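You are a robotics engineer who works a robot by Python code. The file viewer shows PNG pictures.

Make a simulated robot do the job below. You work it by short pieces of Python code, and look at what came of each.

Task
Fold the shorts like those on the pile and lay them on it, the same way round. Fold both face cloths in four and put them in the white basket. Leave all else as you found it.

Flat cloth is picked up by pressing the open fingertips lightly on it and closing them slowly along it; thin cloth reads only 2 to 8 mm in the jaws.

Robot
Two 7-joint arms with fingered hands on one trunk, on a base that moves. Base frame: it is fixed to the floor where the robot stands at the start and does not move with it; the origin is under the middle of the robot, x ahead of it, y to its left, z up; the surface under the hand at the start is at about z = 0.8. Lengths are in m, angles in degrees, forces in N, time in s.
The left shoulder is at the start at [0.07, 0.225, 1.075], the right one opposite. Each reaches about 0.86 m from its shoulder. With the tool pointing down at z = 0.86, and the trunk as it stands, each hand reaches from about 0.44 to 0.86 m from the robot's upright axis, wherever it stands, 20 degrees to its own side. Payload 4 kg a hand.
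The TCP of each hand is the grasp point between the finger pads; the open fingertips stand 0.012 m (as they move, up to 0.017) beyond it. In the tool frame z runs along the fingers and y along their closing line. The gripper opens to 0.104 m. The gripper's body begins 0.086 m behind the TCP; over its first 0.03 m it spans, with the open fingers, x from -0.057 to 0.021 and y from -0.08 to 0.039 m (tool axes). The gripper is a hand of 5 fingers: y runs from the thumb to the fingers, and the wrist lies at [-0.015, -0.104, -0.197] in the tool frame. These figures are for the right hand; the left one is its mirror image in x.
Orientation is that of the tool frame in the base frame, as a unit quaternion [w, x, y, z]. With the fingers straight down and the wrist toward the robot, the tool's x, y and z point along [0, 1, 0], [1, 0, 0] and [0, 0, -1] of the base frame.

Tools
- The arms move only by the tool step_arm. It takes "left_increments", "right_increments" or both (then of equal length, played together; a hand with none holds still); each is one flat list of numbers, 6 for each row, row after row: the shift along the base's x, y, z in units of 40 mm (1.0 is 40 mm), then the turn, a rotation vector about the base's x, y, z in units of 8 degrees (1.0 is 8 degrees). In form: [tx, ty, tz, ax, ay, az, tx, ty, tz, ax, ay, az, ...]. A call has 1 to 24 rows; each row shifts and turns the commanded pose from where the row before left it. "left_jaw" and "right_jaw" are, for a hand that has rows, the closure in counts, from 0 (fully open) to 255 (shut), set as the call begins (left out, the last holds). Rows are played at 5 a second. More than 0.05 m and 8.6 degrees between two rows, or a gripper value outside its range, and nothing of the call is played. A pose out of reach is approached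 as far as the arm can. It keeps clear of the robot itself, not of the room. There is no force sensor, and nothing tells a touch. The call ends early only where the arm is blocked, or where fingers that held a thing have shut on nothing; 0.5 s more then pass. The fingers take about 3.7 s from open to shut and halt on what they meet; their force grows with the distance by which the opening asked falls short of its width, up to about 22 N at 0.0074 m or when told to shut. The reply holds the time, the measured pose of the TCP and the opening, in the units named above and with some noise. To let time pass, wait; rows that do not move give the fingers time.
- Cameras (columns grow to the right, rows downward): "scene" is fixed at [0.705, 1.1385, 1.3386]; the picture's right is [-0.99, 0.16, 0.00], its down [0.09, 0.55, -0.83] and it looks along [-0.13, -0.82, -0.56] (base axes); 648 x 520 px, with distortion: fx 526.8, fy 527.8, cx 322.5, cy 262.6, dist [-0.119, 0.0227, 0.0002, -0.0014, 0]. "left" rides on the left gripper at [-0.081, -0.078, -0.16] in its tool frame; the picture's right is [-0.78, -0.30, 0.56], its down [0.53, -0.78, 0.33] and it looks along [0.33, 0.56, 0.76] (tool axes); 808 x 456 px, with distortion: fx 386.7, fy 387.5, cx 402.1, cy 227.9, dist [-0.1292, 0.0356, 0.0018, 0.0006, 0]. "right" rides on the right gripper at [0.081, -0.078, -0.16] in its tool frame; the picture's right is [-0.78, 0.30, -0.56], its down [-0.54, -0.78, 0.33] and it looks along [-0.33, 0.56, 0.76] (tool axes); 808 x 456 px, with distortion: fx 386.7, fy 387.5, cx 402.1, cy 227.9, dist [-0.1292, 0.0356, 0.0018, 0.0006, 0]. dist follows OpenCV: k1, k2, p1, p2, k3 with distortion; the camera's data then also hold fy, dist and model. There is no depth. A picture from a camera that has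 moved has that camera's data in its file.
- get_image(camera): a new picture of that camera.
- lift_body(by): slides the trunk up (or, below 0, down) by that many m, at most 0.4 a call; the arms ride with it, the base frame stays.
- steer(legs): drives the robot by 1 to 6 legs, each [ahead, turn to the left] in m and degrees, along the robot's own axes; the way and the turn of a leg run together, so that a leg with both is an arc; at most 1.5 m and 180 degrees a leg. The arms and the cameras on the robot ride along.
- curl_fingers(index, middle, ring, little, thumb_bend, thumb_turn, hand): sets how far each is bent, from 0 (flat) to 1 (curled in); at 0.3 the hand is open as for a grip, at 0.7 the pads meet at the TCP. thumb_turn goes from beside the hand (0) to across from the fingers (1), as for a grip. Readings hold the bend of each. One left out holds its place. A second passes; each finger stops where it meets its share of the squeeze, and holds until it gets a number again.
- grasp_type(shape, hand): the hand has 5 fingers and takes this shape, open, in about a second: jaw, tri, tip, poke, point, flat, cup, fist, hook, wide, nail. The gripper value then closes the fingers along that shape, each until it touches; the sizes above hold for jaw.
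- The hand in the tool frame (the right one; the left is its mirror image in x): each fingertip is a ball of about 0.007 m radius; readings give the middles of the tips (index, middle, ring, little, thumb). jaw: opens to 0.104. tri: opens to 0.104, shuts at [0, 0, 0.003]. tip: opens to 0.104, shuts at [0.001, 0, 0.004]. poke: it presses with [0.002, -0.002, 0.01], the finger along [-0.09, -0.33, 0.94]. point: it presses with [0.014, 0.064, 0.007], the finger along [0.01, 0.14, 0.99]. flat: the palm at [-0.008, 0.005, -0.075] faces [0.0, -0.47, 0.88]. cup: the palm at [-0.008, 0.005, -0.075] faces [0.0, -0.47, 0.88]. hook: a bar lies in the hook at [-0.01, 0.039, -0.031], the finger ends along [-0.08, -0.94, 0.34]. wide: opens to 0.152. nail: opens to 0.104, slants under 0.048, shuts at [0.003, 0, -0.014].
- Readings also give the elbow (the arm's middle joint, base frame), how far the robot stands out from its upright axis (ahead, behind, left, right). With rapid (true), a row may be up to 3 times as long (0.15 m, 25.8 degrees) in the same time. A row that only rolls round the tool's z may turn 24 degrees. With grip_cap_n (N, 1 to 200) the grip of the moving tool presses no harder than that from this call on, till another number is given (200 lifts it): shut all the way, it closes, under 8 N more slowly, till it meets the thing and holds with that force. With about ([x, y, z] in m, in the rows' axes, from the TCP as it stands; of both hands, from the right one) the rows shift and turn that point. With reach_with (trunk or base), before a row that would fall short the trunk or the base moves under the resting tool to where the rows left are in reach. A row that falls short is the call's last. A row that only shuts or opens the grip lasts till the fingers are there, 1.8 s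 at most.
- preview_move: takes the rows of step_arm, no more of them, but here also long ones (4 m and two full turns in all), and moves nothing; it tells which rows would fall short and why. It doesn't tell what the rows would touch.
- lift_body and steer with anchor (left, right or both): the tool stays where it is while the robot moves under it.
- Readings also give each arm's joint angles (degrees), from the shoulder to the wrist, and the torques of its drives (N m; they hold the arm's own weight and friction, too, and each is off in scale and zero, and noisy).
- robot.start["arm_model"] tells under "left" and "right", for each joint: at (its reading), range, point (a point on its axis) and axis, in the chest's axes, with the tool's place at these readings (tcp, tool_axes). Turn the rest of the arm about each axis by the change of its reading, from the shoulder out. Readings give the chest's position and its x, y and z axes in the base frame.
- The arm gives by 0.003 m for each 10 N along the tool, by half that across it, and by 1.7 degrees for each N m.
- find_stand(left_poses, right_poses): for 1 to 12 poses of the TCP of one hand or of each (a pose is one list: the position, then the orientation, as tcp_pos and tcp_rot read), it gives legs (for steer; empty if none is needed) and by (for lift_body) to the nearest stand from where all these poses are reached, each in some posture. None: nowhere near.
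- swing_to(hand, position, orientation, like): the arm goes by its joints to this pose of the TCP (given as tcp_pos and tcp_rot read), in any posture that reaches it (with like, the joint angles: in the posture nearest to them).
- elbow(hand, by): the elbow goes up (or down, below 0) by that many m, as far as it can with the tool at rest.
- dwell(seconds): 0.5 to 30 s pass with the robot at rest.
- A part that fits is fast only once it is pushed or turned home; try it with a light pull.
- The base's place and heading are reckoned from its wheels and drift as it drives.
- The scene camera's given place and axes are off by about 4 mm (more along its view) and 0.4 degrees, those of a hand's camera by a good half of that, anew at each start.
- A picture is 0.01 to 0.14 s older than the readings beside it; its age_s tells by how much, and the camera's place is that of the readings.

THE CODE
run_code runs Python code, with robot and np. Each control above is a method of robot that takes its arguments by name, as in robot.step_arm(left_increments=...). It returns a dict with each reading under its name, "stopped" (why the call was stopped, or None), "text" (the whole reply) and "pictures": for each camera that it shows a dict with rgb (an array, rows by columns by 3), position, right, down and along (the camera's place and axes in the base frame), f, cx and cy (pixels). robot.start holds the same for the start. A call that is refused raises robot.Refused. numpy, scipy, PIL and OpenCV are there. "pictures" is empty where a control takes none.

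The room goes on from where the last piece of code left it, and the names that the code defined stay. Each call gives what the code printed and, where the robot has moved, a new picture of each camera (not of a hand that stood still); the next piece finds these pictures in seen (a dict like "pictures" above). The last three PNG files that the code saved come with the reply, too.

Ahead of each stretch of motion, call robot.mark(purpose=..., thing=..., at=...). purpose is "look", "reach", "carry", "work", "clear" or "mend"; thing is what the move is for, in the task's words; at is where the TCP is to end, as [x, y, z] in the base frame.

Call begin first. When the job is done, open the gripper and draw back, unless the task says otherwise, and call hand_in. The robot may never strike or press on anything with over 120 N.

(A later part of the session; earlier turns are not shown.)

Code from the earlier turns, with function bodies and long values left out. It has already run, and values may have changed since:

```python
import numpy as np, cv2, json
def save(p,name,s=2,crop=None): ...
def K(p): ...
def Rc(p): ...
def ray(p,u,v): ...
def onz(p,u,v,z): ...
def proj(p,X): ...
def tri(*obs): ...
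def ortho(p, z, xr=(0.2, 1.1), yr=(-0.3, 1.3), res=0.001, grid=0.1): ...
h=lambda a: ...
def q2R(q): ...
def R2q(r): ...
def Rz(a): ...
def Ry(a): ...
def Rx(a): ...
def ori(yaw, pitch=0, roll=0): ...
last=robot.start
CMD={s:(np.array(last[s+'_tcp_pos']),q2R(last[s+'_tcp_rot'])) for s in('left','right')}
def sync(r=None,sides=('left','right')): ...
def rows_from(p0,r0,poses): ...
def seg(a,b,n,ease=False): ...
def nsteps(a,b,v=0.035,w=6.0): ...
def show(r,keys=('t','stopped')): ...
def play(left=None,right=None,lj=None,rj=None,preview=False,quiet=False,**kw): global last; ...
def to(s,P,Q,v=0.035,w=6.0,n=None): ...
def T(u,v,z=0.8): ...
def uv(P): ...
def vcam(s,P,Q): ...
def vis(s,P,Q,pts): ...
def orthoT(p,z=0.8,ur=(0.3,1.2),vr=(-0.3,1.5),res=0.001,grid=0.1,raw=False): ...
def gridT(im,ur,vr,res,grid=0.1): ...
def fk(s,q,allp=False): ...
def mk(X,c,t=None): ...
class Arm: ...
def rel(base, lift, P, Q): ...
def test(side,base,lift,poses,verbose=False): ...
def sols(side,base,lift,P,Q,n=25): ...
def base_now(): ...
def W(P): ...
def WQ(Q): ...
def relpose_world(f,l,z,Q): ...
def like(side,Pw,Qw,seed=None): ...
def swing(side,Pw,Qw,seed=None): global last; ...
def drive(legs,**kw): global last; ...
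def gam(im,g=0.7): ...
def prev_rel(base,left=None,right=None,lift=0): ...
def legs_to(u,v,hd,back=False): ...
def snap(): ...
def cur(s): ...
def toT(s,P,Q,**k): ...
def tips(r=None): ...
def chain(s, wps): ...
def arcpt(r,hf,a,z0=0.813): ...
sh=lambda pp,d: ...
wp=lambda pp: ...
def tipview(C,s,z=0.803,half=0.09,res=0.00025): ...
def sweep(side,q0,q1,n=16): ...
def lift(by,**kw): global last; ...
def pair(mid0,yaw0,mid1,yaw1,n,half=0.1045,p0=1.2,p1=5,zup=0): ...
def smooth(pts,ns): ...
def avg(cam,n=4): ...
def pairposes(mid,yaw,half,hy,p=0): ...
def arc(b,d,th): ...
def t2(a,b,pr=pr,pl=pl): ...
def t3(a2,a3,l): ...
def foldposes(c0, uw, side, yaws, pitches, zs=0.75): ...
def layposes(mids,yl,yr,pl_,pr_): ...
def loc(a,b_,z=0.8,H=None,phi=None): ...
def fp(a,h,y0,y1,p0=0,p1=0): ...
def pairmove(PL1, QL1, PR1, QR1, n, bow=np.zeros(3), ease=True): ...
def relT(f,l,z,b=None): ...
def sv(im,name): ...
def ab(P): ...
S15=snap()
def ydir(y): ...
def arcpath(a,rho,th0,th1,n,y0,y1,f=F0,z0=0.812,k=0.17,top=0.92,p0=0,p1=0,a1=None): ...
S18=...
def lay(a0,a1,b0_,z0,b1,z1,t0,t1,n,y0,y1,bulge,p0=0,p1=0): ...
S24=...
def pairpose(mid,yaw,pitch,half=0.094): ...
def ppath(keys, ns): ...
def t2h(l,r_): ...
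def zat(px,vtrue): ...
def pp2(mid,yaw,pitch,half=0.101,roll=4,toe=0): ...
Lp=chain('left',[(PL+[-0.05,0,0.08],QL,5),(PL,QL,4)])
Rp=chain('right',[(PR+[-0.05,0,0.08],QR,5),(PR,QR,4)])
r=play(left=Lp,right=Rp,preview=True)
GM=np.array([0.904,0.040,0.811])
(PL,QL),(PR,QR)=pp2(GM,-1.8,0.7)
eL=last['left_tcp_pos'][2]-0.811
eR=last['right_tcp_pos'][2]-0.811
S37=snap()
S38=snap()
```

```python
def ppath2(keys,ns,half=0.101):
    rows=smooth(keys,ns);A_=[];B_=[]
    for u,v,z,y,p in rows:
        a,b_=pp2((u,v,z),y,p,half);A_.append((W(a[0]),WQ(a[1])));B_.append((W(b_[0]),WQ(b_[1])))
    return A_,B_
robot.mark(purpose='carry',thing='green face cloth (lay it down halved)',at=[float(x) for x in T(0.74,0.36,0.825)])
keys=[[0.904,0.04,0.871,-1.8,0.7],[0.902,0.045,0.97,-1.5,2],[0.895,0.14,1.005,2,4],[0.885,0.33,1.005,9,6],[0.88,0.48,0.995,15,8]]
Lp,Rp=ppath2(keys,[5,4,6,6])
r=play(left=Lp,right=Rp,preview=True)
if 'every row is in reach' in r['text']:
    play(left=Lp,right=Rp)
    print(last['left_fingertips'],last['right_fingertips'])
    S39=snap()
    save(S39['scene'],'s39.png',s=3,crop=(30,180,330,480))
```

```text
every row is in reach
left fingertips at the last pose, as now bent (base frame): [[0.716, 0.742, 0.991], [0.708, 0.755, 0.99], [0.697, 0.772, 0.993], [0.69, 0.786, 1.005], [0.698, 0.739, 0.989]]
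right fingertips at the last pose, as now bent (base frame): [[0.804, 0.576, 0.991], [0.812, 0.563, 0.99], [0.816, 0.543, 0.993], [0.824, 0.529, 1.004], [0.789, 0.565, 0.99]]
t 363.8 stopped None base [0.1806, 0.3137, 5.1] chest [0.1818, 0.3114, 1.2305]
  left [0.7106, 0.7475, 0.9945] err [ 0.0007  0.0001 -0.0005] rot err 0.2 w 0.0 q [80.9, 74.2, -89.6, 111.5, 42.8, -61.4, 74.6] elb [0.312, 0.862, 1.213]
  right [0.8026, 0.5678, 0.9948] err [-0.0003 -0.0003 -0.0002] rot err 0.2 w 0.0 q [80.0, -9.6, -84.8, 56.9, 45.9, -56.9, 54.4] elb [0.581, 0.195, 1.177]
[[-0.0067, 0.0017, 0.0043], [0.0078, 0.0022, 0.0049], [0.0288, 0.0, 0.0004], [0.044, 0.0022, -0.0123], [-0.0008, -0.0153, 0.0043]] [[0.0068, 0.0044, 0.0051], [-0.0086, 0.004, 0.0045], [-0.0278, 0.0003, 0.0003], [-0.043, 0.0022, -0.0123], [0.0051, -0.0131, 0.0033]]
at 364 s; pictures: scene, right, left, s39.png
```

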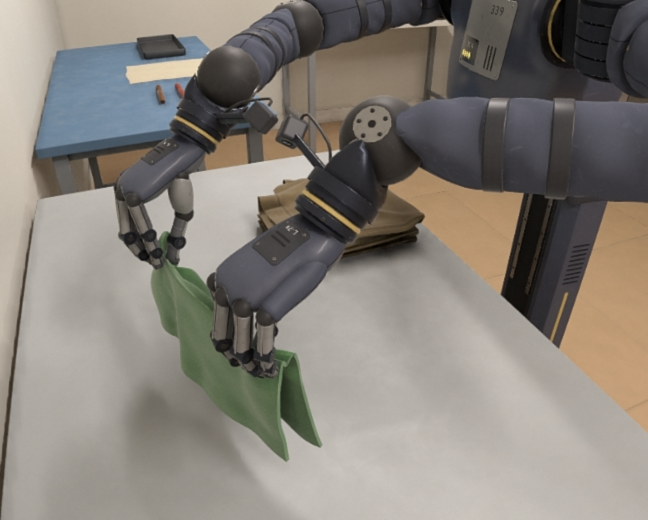

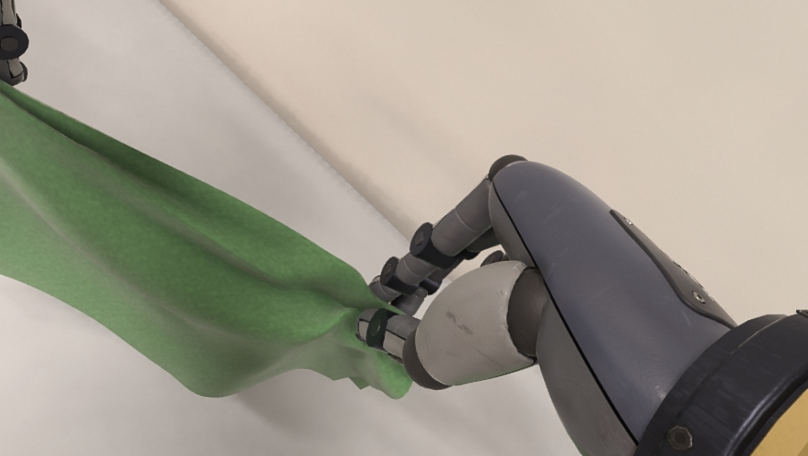

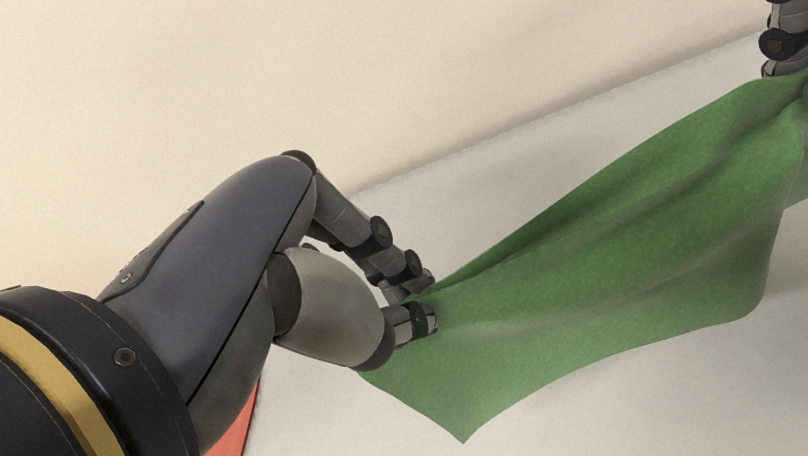

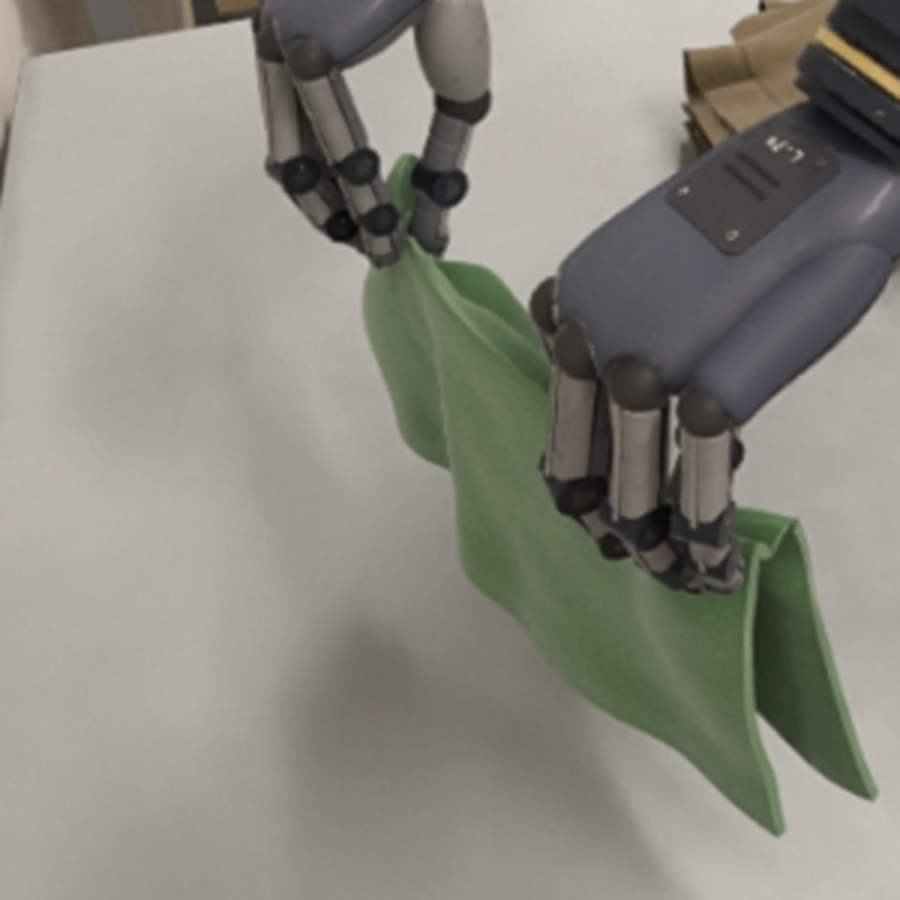

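```python
def mm(s_,z,p,y=15):
    m=np.array([0.88,0.48,0])+s_*ydir(15);return [m[0],m[1],z,y,p]
keys=[mm(0,0.995,8),mm(-0.10,0.985,3),mm(-0.15,0.955,-2),mm(-0.125,0.922,-5),mm(-0.05,0.865,-8),mm(0.015,0.83,-10),mm(0.03,0.824,-10)]
Lp,Rp=ppath2(keys,[4,3,2,4,4,2])
r=play(left=Lp,right=Rp,preview=True)
if 'every row is in reach' in r['text']:
    play(left=Lp,right=Rp)
    print(last['left_fingertips'],last['right_fingertips'])
    S40=snap()
    save(S40['scene'],'s40.png',s=3,crop=(30,220,380,520))
```

```text
right hand would fall short: row 15, 16, 17, 18, 19 (row 15: the arm would meet the robot's body; short by 0.021 m and 1.0 degrees; no clear posture reaches the last pose from here; it does with the base 0.1 m ahead and 0.0 to the left and the trunk moved by -0.15; with reach_with the robot looks for a place from which the rows are in reach)
left fingertips at the last pose, as now bent (base frame): [[0.741, 0.755, 0.82], [0.735, 0.767, 0.818], [0.724, 0.786, 0.822], [0.72, 0.802, 0.833], [0.724, 0.753, 0.822]]
right fingertips at the last pose, as now bent (base frame): [[0.83, 0.589, 0.819], [0.836, 0.575, 0.818], [0.842, 0.557, 0.822], [0.853, 0.544, 0.833], [0.815, 0.58, 0.824]]
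at 364 s; pictures: scene
```

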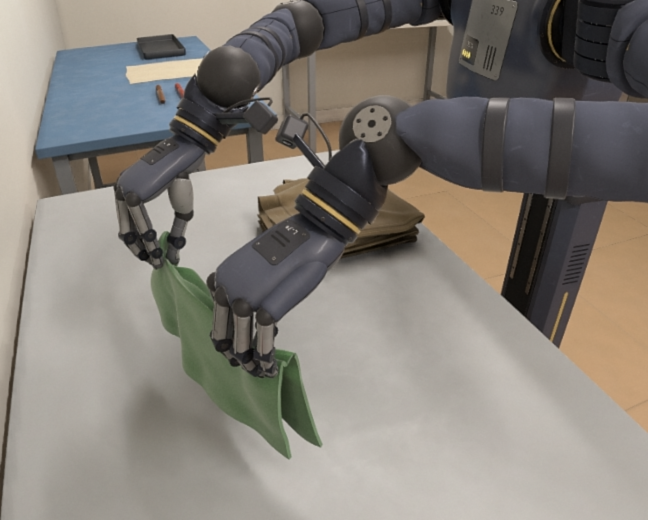

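```python
def mm2(s_,z,p,dv=-0.045,y=15):
    m=np.array([0.88,0.48+dv,0])+s_*ydir(15);return [m[0],m[1],z,y,p]
keys=[mm(0,0.995,8),mm2(-0.11,0.985,4,-0.03),mm2(-0.175,0.955,0),mm2(-0.15,0.922,0),mm2(-0.075,0.865,-2),mm2(-0.015,0.83,-3),mm2(0.0,0.824,-3)]
Lp,Rp=ppath2(keys,[4,3,2,4,4,2])
r=play(left=Lp,right=Rp,preview=True)
if 'every row is in reach' in r['text']:
    play(left=Lp,right=Rp)
    print(last['left_fingertips'],last['right_fingertips'])
    S40=snap()
    save(S40['scene'],'s40.png',s=3,crop=(30,220,380,520))
```

```text
every row is in reach
left fingertips at the last pose, as now bent (base frame): [[0.725, 0.698, 0.82], [0.718, 0.71, 0.818], [0.707, 0.728, 0.822], [0.702, 0.743, 0.833], [0.707, 0.695, 0.82]]
right fingertips at the last pose, as now bent (base frame): [[0.813, 0.531, 0.819], [0.82, 0.518, 0.818], [0.826, 0.499, 0.822], [0.835, 0.486, 0.833], [0.798, 0.522, 0.822]]
t 369.0 stopped None base [0.1806, 0.3137, 5.1] chest [0.1813, 0.3114, 1.2317]
  left [0.7198, 0.7035, 0.8234] err [ 0.0002  0.     -0.0006] rot err 0.4 w 0.0 q [68.6, 58.6, -97.9, 93.8, 39.5, -50.5, 83.0] elb [0.383, 0.827, 1.16]
  right [0.8127, 0.5238, 0.8241] err [ 0.0002 -0.0004  0.0001] rot err 0.1 w 0.0 q [66.8, -16.5, -87.2, 28.9, 55.1, -43.7, 34.7] elb [0.546, 0.23, 1.11]
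[[-0.0067, 0.0017, 0.0043], [0.0079, 0.0021, 0.0049], [0.0288, 0.0, 0.0004], [0.044, 0.0022, -0.0123], [-0.0001, -0.0155, 0.0041]] [[0.0068, 0.0044, 0.0051], [-0.0086, 0.004, 0.0045], [-0.0278, 0.0003, 0.0003], [-0.043, 0.0022, -0.0123], [0.0054, -0.0142, 0.0044]]
at 369 s; pictures: scene, right, left, s40.png
```

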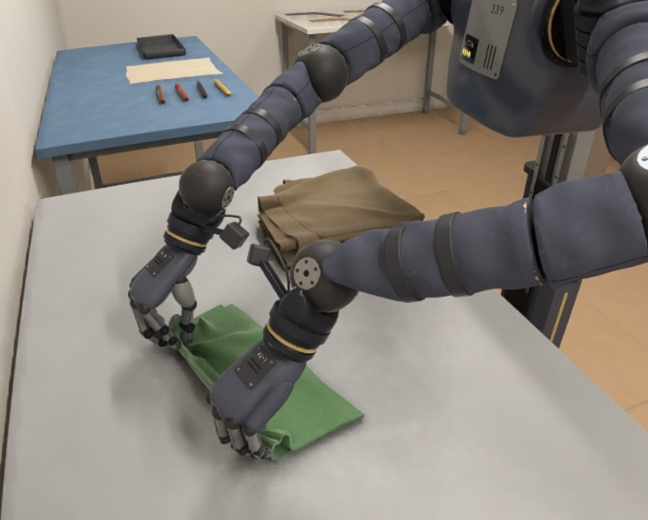

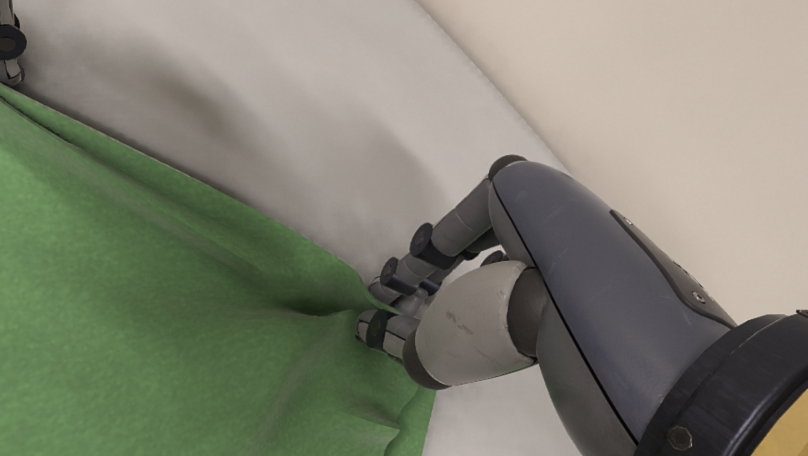

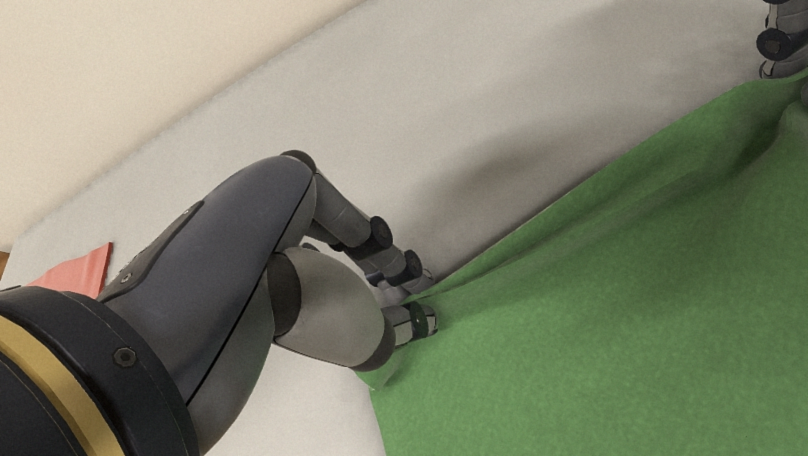

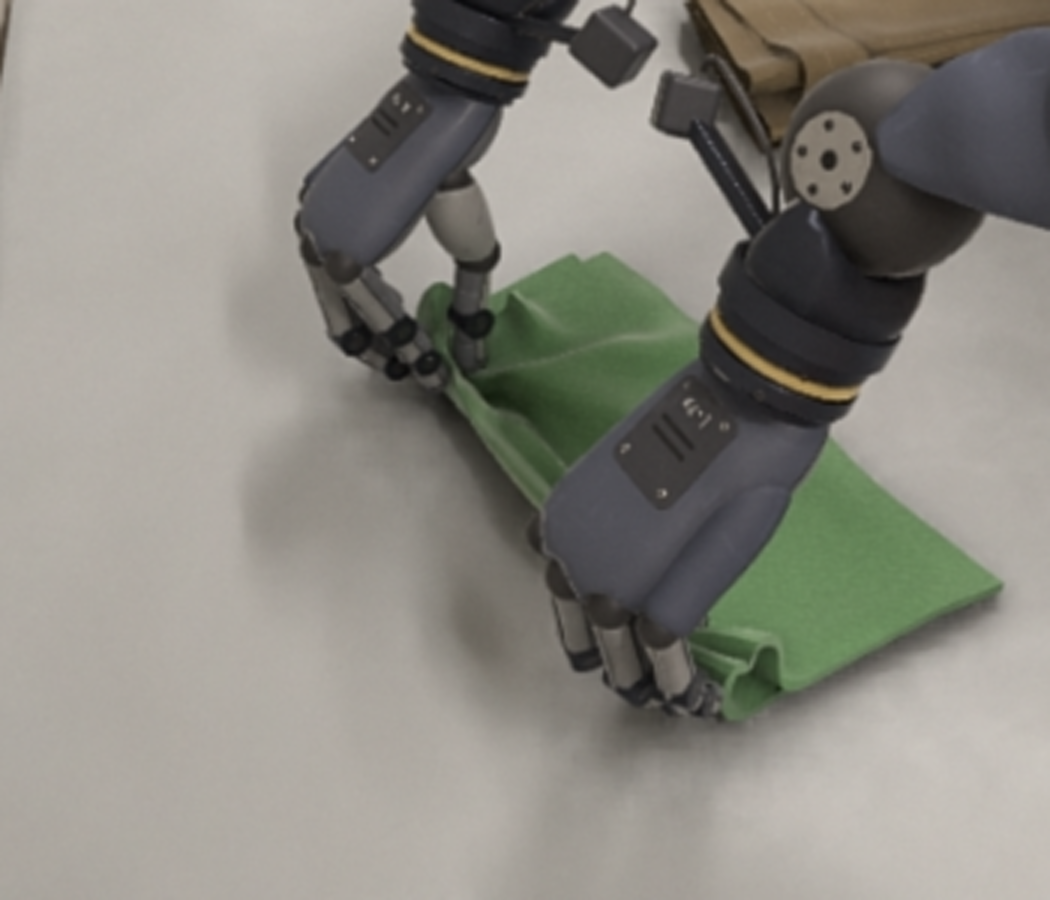

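```python
robot.mark(purpose='clear',thing='green face cloth',at=[float(x) for x in T(0.85,0.3,0.95)])
play(left=[CMD['left']]*8,right=[CMD['right']]*8,lj=130,rj=130)
keys=[mm2(0.0,0.824,-3),mm2(0.003,0.865,-2),mm2(-0.03,0.93,0),mm2(-0.10,1.0,0)]
Lp,Rp=ppath2(keys,[3,3,3])
play(left=Lp,right=Rp)
S41=snap()
save(avg('scene',3),'s41.png',s=4,crop=(130,260,400,500))
sv(orthoT(S41['left'],z=0.807,ur=(0.62,1.0),vr=(0.2,0.65),res=0.0005,grid=0.05),'oL.png')
sv(orthoT(S41['right'],z=0.807,ur=(0.62,1.0),vr=(0.2,0.65),res=0.0005,grid=0.05),'oR.png')
```

```text
t 371.5 stopped None base [0.1806, 0.3137, 5.1] chest [0.1817, 0.3116, 1.2317]
  left [0.7198, 0.7038, 0.823] err [ 0.0002  0.0003 -0.001 ] rot err 0.4 w 0.051 q [68.6, 58.6, -97.9, 93.8, 39.5, -50.5, 83.0] elb [0.382, 0.827, 1.16]
  right [0.8129, 0.5235, 0.8236] err [ 0.0004 -0.0007 -0.0004] rot err 0.1 w 0.051 q [66.8, -16.4, -87.3, 29.2, 54.9, -43.8, 34.8] elb [0.546, 0.23, 1.11]
t 374.5 stopped None base [0.1806, 0.3137, 5.1] chest [0.182, 0.3118, 1.2305]
  left [0.6307, 0.6569, 0.9996] err [-0.0001 -0.0006 -0.0004] rot err 0.3 w 0.051 q [83.6, 73.9, -90.2, 129.6, 48.3, -77.0, 85.3] elb [0.315, 0.861, 1.218]
  right [0.723, 0.4778, 1.0003] err [-0.0008 -0.0003  0.0003] rot err 0.3 w 0.051 q [81.5, 7.6, -85.6, 88.4, 51.1, -71.2, 63.6] elb [0.598, 0.097, 1.183]
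at 374 s; pictures: scene, right, left, s41.png, oL.png, oR.png
```

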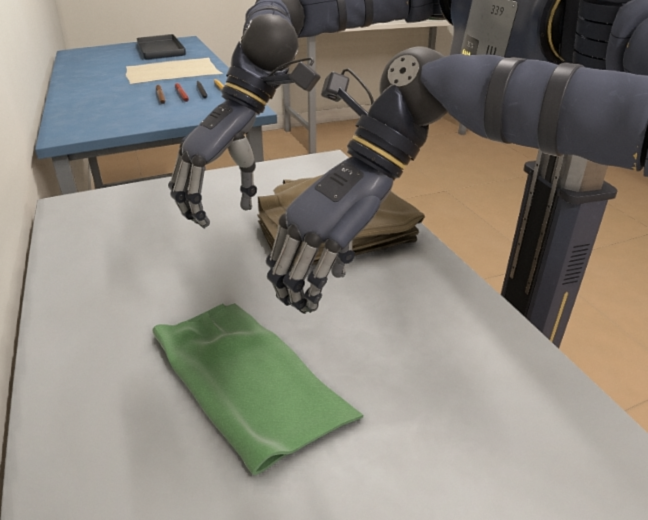

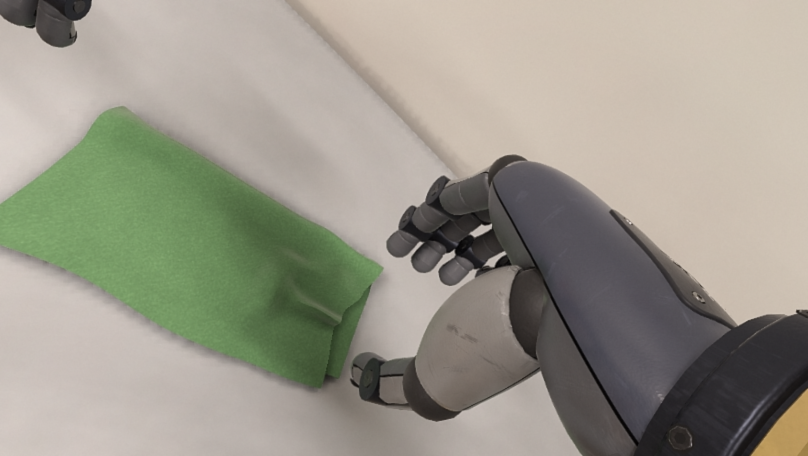

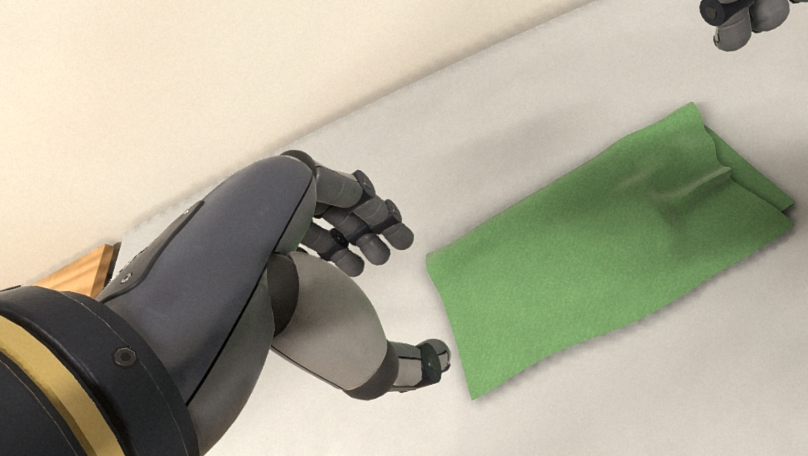

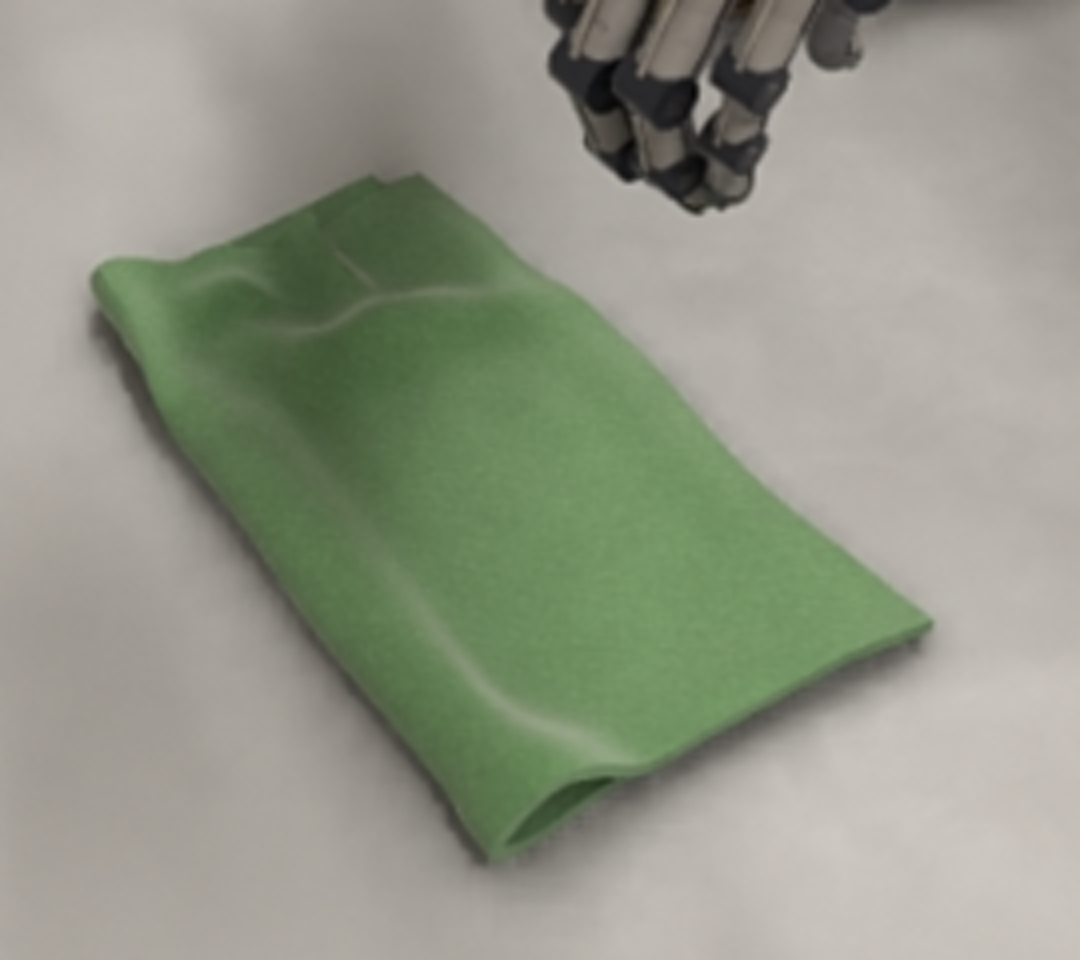

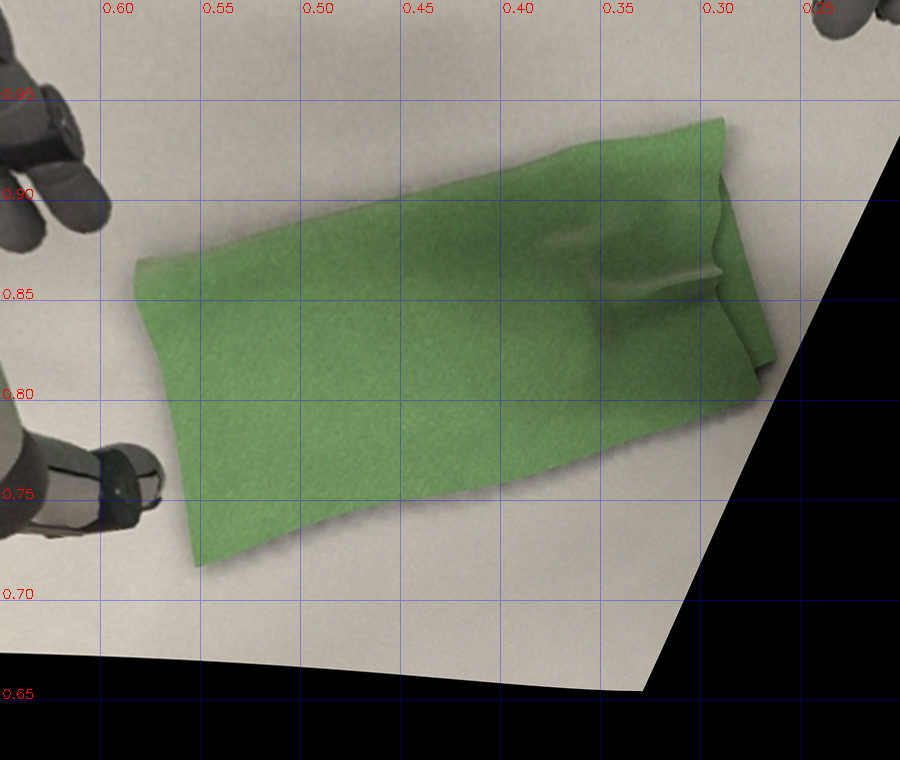

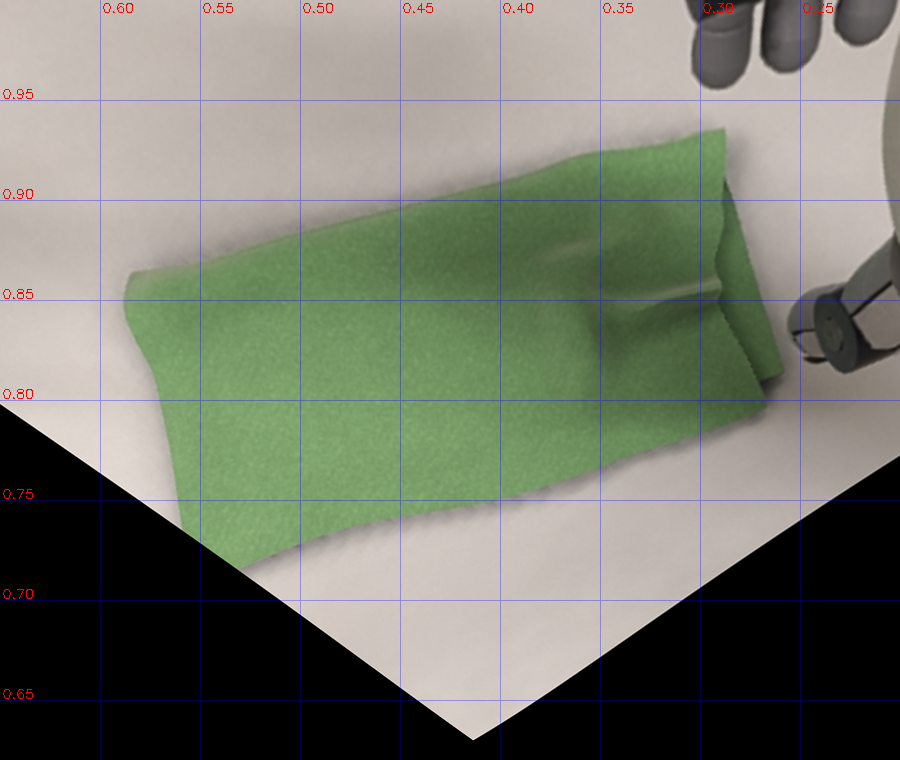

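```python
GC=np.array([0.829,0.423,0.0]);YG=-75
# thumb at x=0, fingers spread to +x (far side for this yaw): put the thumb 5 mm nearer than the middle
PG=GC+0.005*ydir(105)-0.004*ydir(15);QG=ori(YG,0.7,0)
robot.mark(purpose='reach',thing='green face cloth (middle, for the second fold)',at=[float(x) for x in T(PG[0],PG[1],0.815)])
Lp=chain('left',[(PG+[-0.03,0.05,0.94],ori(-40,0),7),(PG+[0,0,0.85],QG,5)])
Rp=chain('right',[(relT(0.50,-0.25,1.02),ori(base_now()[2],0),9)])
r=play(left=Lp,right=Rp,preview=True)
if 'every row is in reach' in r['text']:
    play(left=Lp,right=Rp,lj=95,rj=95)
    S42=snap()
    sv(tipview(S42,'left',0.807,half=0.17,res=0.0004),'tv.png')
```

```text
every row is in reach
left fingertips at the last pose, as now bent (base frame): [[0.723, 0.563, 0.846], [0.738, 0.57, 0.847], [0.753, 0.577, 0.85], [0.766, 0.582, 0.862], [0.697, 0.624, 0.846]]
right fingertips at the last pose, as now bent (base frame): [[0.733, 0.118, 1.016], [0.734, 0.101, 1.016], [0.736, 0.084, 1.02], [0.739, 0.069, 1.032], [0.667, 0.106, 1.017]]
t 378.0 stopped None base [0.1806, 0.3137, 5.1] chest [0.1816, 0.3114, 1.2316]
  left [0.713, 0.5936, 0.8489] err [ 0.     -0.0001 -0.0011] rot err 0.3 w 0.0629 q [69.0, 52.8, -91.7, 82.7, 110.9, -42.8, -53.8] elb [0.41, 0.809, 1.154]
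  right [0.7008, 0.1086, 1.0203] err [ 0.     -0.0005  0.0003] rot err 0.4 w 0.0649 q [80.3, 65.9, -81.6, 125.6, 54.2, -73.8, 63.5] elb [0.446, -0.186, 1.209]
at 378 s; pictures: scene, right, left, tv.png
```

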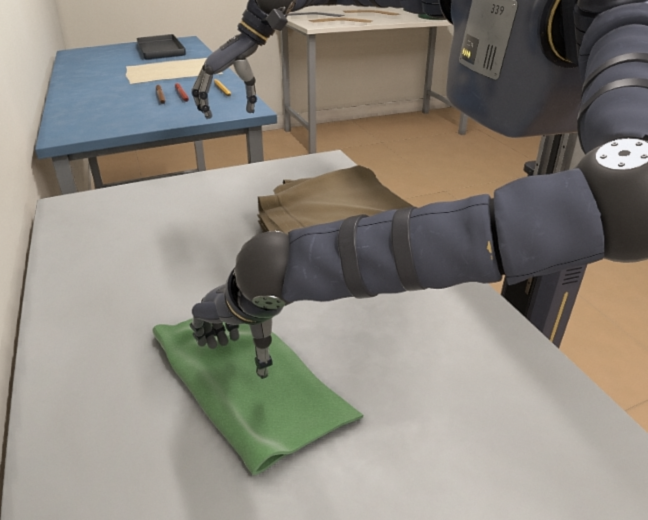

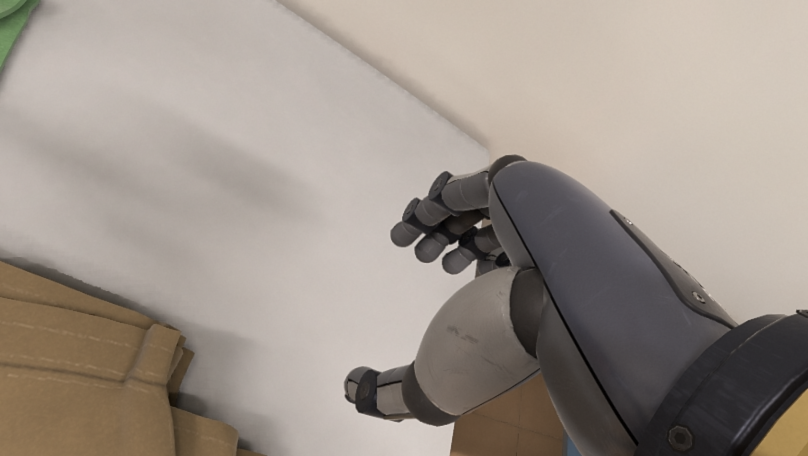

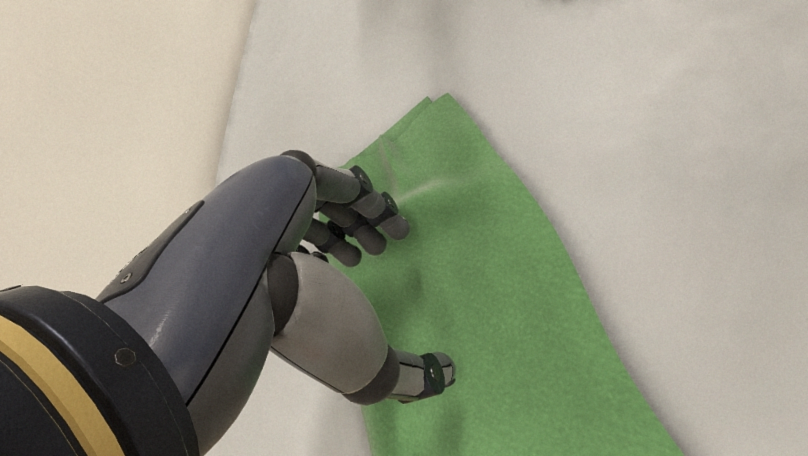

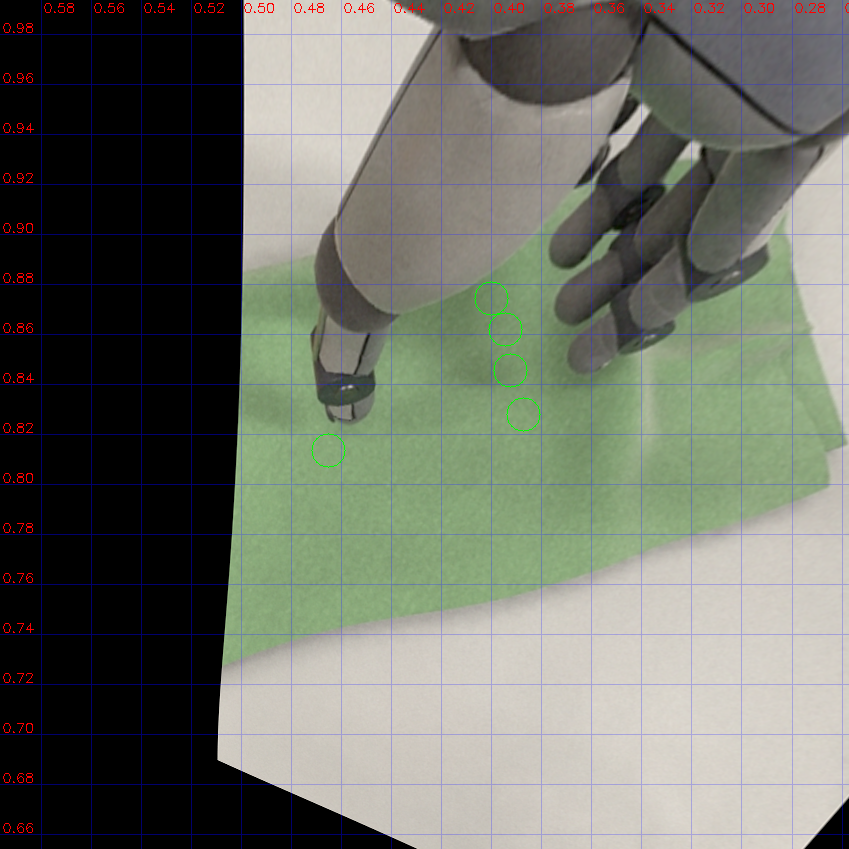

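```python
QG=ori(YG,0,0);PGz=PG+[0,0,0.8135]
play(left=chain('left',[(PGz+[0,0,0.012],QG,3),(PGz,QG,3)]))
e=last['left_tcp_pos'][2]-0.8135;print(e)
if e<0.0018:
    PGz=PGz-[0,0,0.0025-e];play(left=chain('left',[(PGz,QG,2)]))
robot.mark(purpose='work',thing='green face cloth (second fold)',at=[float(x) for x in T(*PGz)])
play(left=[CMD['left']]*12,lj=255)
print(last['left_fingertips'])
S43=snap()
save(S43['scene'],'s43.png',s=4,crop=(130,260,400,500));save(S43['left'],'l43.png',s=1.5)
```

```text
t 379.7 stopped None base [0.1806, 0.3137, 5.1] chest [0.1808, 0.311, 1.2318]
  left [0.7133, 0.5933, 0.8156] err [ 0.0003 -0.0004  0.0021] rot err 0.3 w 0.0636 q [66.1, 50.5, -92.8, 78.8, 112.1, -40.0, -57.5] elb [0.416, 0.8, 1.14]
  right [0.7002, 0.1084, 1.02] err [-0.0006 -0.0007  0.    ] rot err 0.2 w 0.0649 q [80.2, 65.9, -81.6, 125.6, 54.1, -73.8, 63.5] elb [0.446, -0.186, 1.209]
0.0020999999999999908
t 385.0 stopped None base [0.1806, 0.3137, 5.1] chest [0.181, 0.311, 1.2317]
  left [0.7142, 0.5932, 0.8164] err [ 0.0012 -0.0005  0.0029] rot err 0.3 w 0.0 q [66.4, 50.4, -92.9, 78.8, 111.8, -40.2, -56.9] elb [0.417, 0.8, 1.141]
  right [0.7004, 0.1083, 1.0199] err [-0.0004 -0.0008 -0.0001] rot err 0.4 w 0.0649 q [80.2, 65.9, -81.6, 125.6, 54.1, -73.8, 63.5] elb [0.446, -0.186, 1.209]
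[[-0.0074, 0.0024, 0.0042], [0.0117, 0.0022, 0.0045], [0.0278, 0.0006, -0.0003], [0.0427, 0.0021, -0.0125], [-0.0001, -0.0174, 0.0031]]
at 385 s; pictures: scene, left, s43.png, l43.png
```

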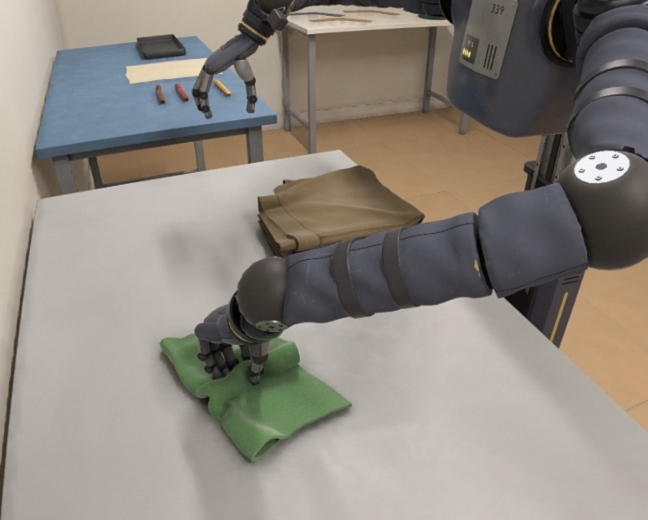

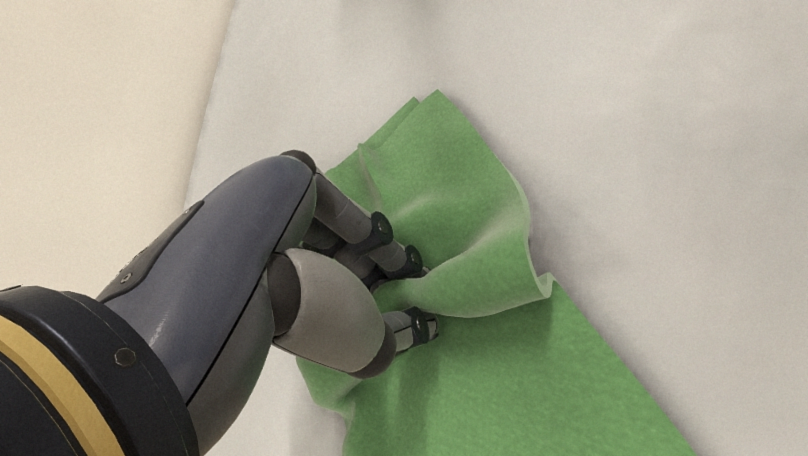

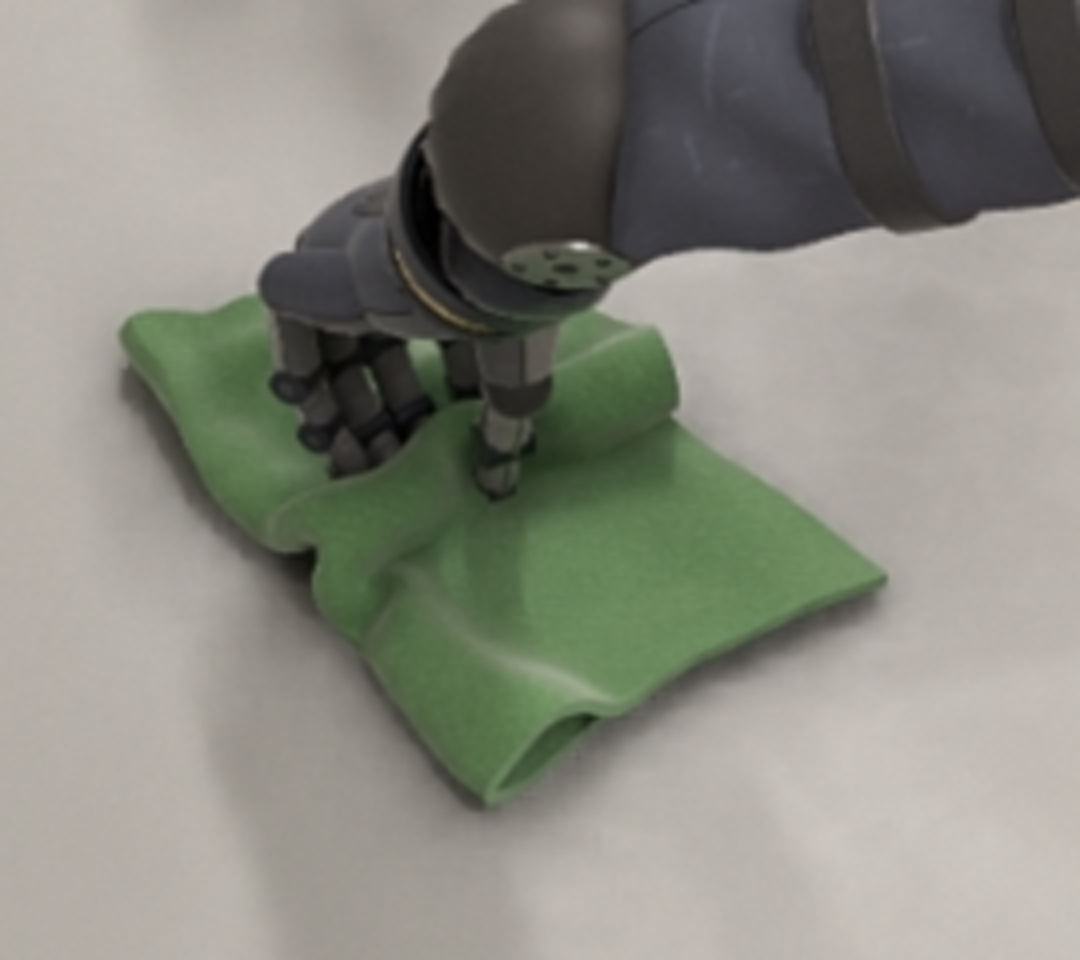

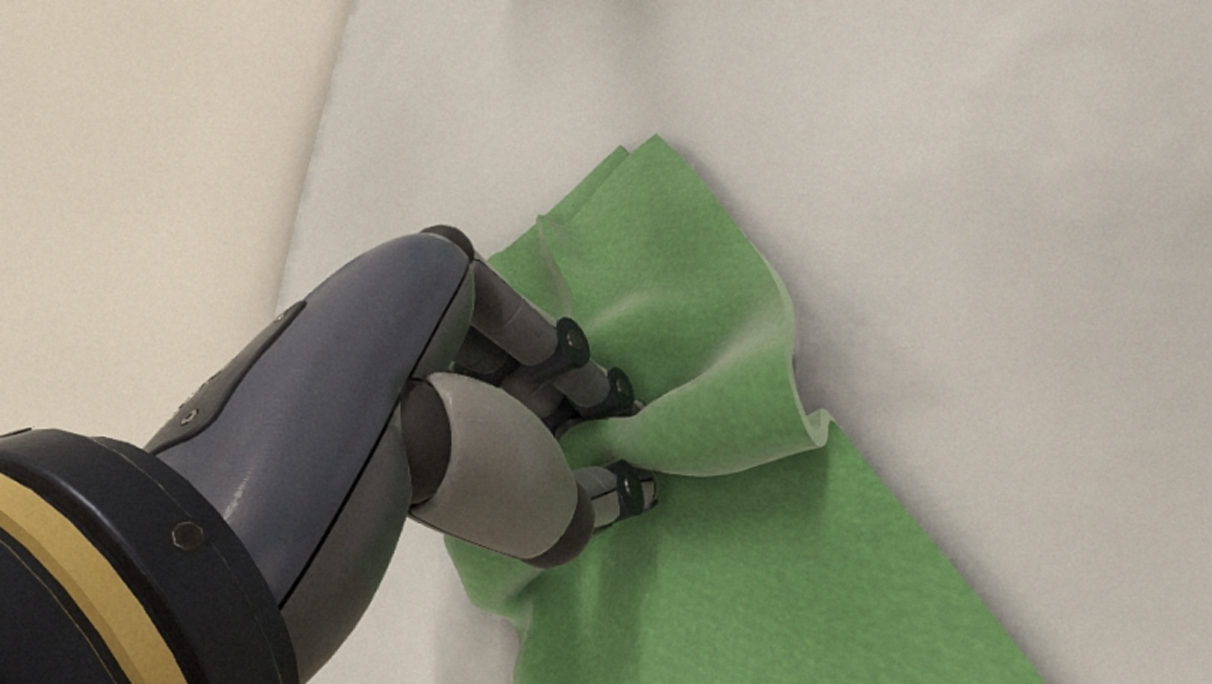

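```python
robot.mark(purpose='carry',thing='green face cloth (to the white basket)',at=[float(x) for x in T(0.55,1.2,0.84)])
play(left=chain('left',[(PGz+[0,0,0.012],QG,3),(PGz+[0,0,0.08],QG,5),(PGz+[-0.01,0,0.17],QG,6)]))
print(last['left_fingertips'])
S44=snap()
save(S44['scene'],'s44.png',s=4,crop=(130,220,400,460));save(S44['left'],'l44.png',s=1.5)
```

```text
t 388.2 stopped None base [0.1806, 0.3137, 5.1] chest [0.1814, 0.3113, 1.23]
  left [0.7033, 0.5916, 0.9826] err [ 0.0001  0.     -0.0009] rot err 0.3 w 0.0 q [84.8, 59.2, -91.6, 94.4, 110.0, -54.1, -40.6] elb [0.393, 0.83, 1.213]
  right [0.7007, 0.1086, 1.0199] err [-0.0001 -0.0005 -0.0001] rot err 0.3 w 0.0649 q [82.1, 66.0, -83.4, 125.6, 54.6, -73.4, 63.8] elb [0.447, -0.186, 1.211]
[[-0.0074, 0.0024, 0.0042], [0.0083, 0.0032, 0.0046], [0.0278, 0.0006, -0.0003], [0.0427, 0.0021, -0.0125], [-0.0007, -0.0167, 0.0033]]
at 389 s; pictures: scene, left, s44.png, l44.png
```

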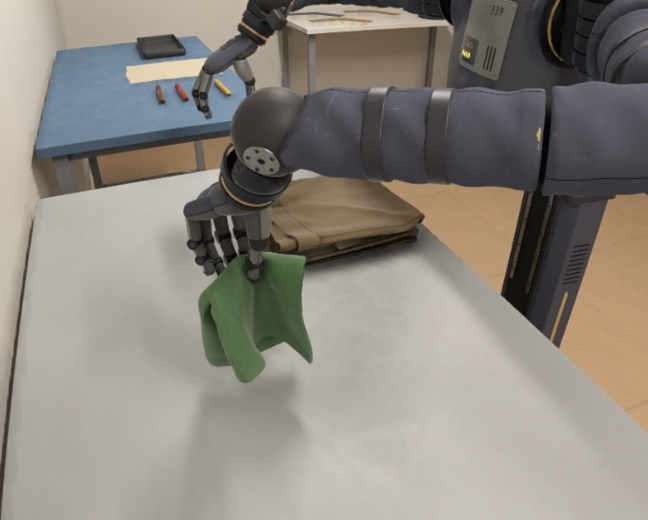

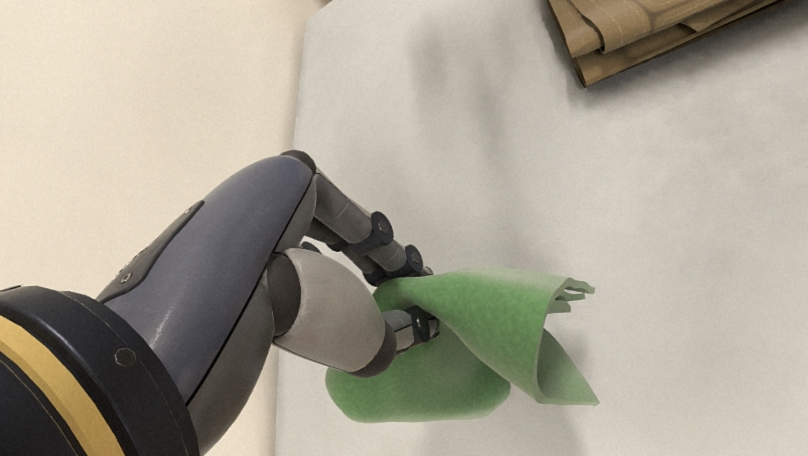

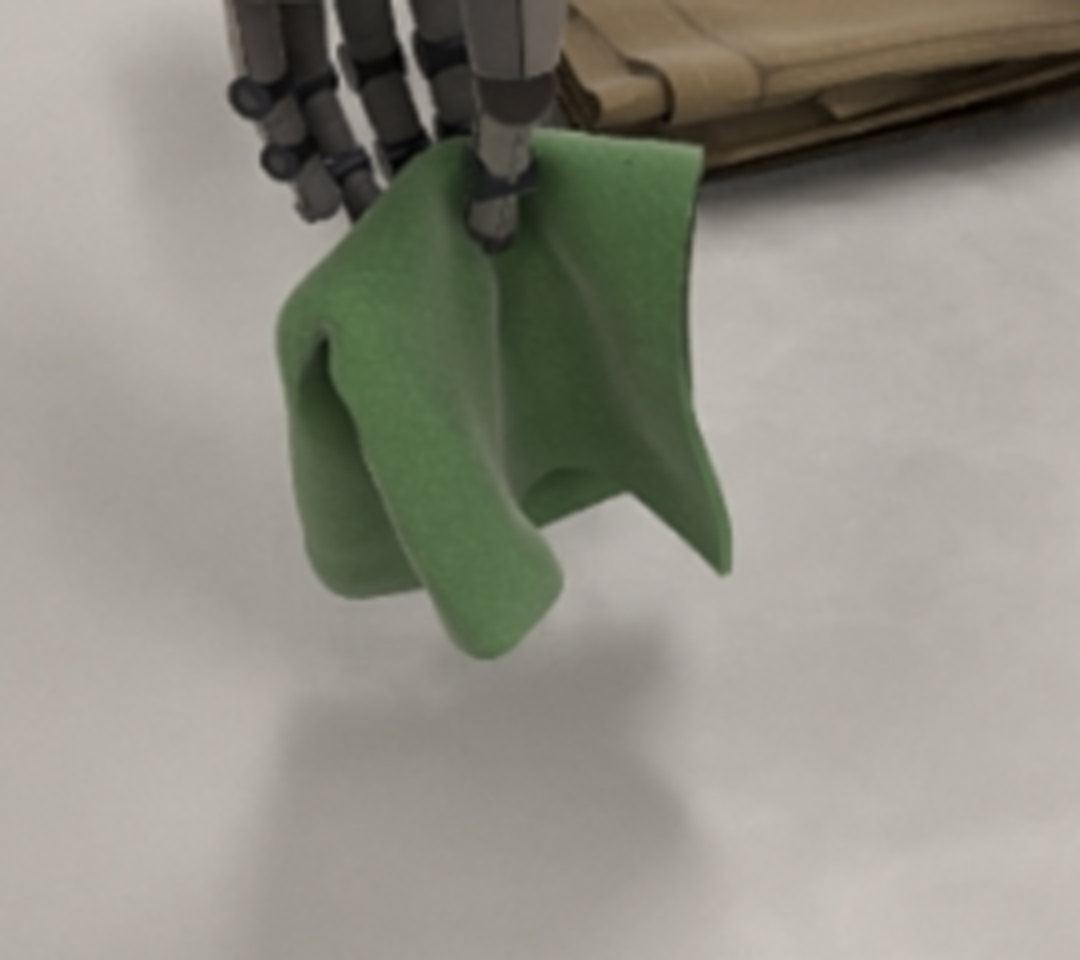

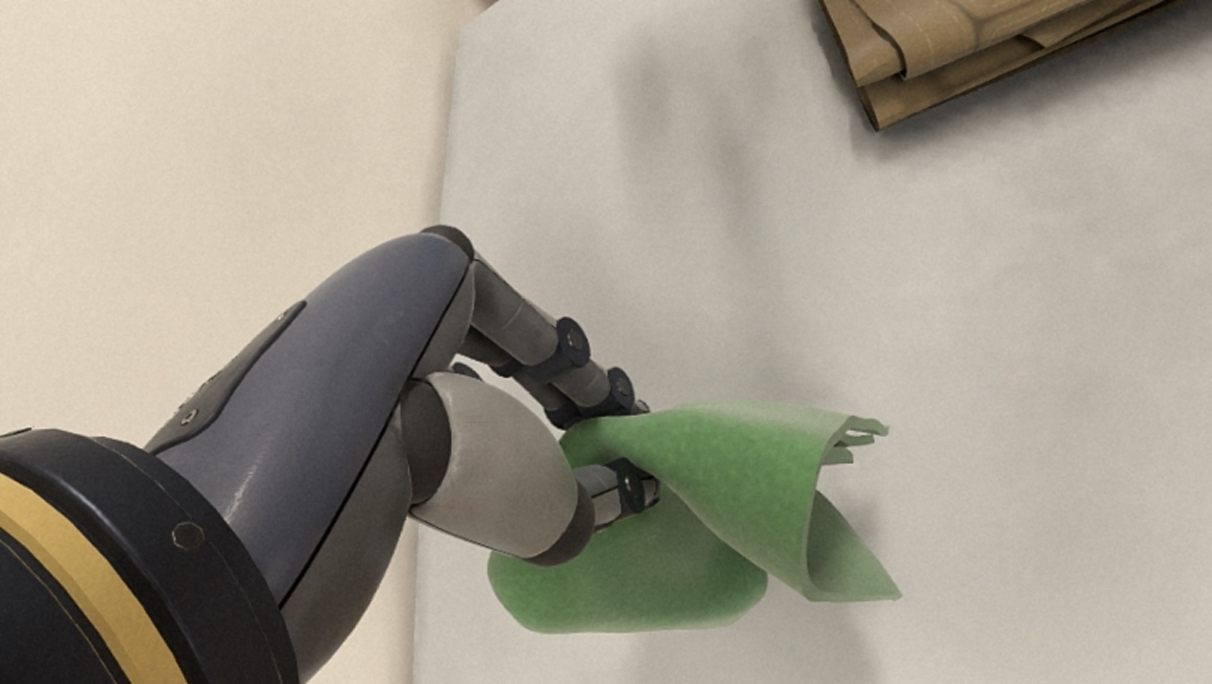

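```python
save(S15['left'],'b1.png',s=4,crop=(60,40,330,320));save(S18['left'],'b2.png',s=5,crop=(190,30,400,190));save(S24['left'],'b3.png',s=5,crop=(140,70,330,230))
```

```text
at 389 s; pictures: b1.png, b2.png, b3.png
```

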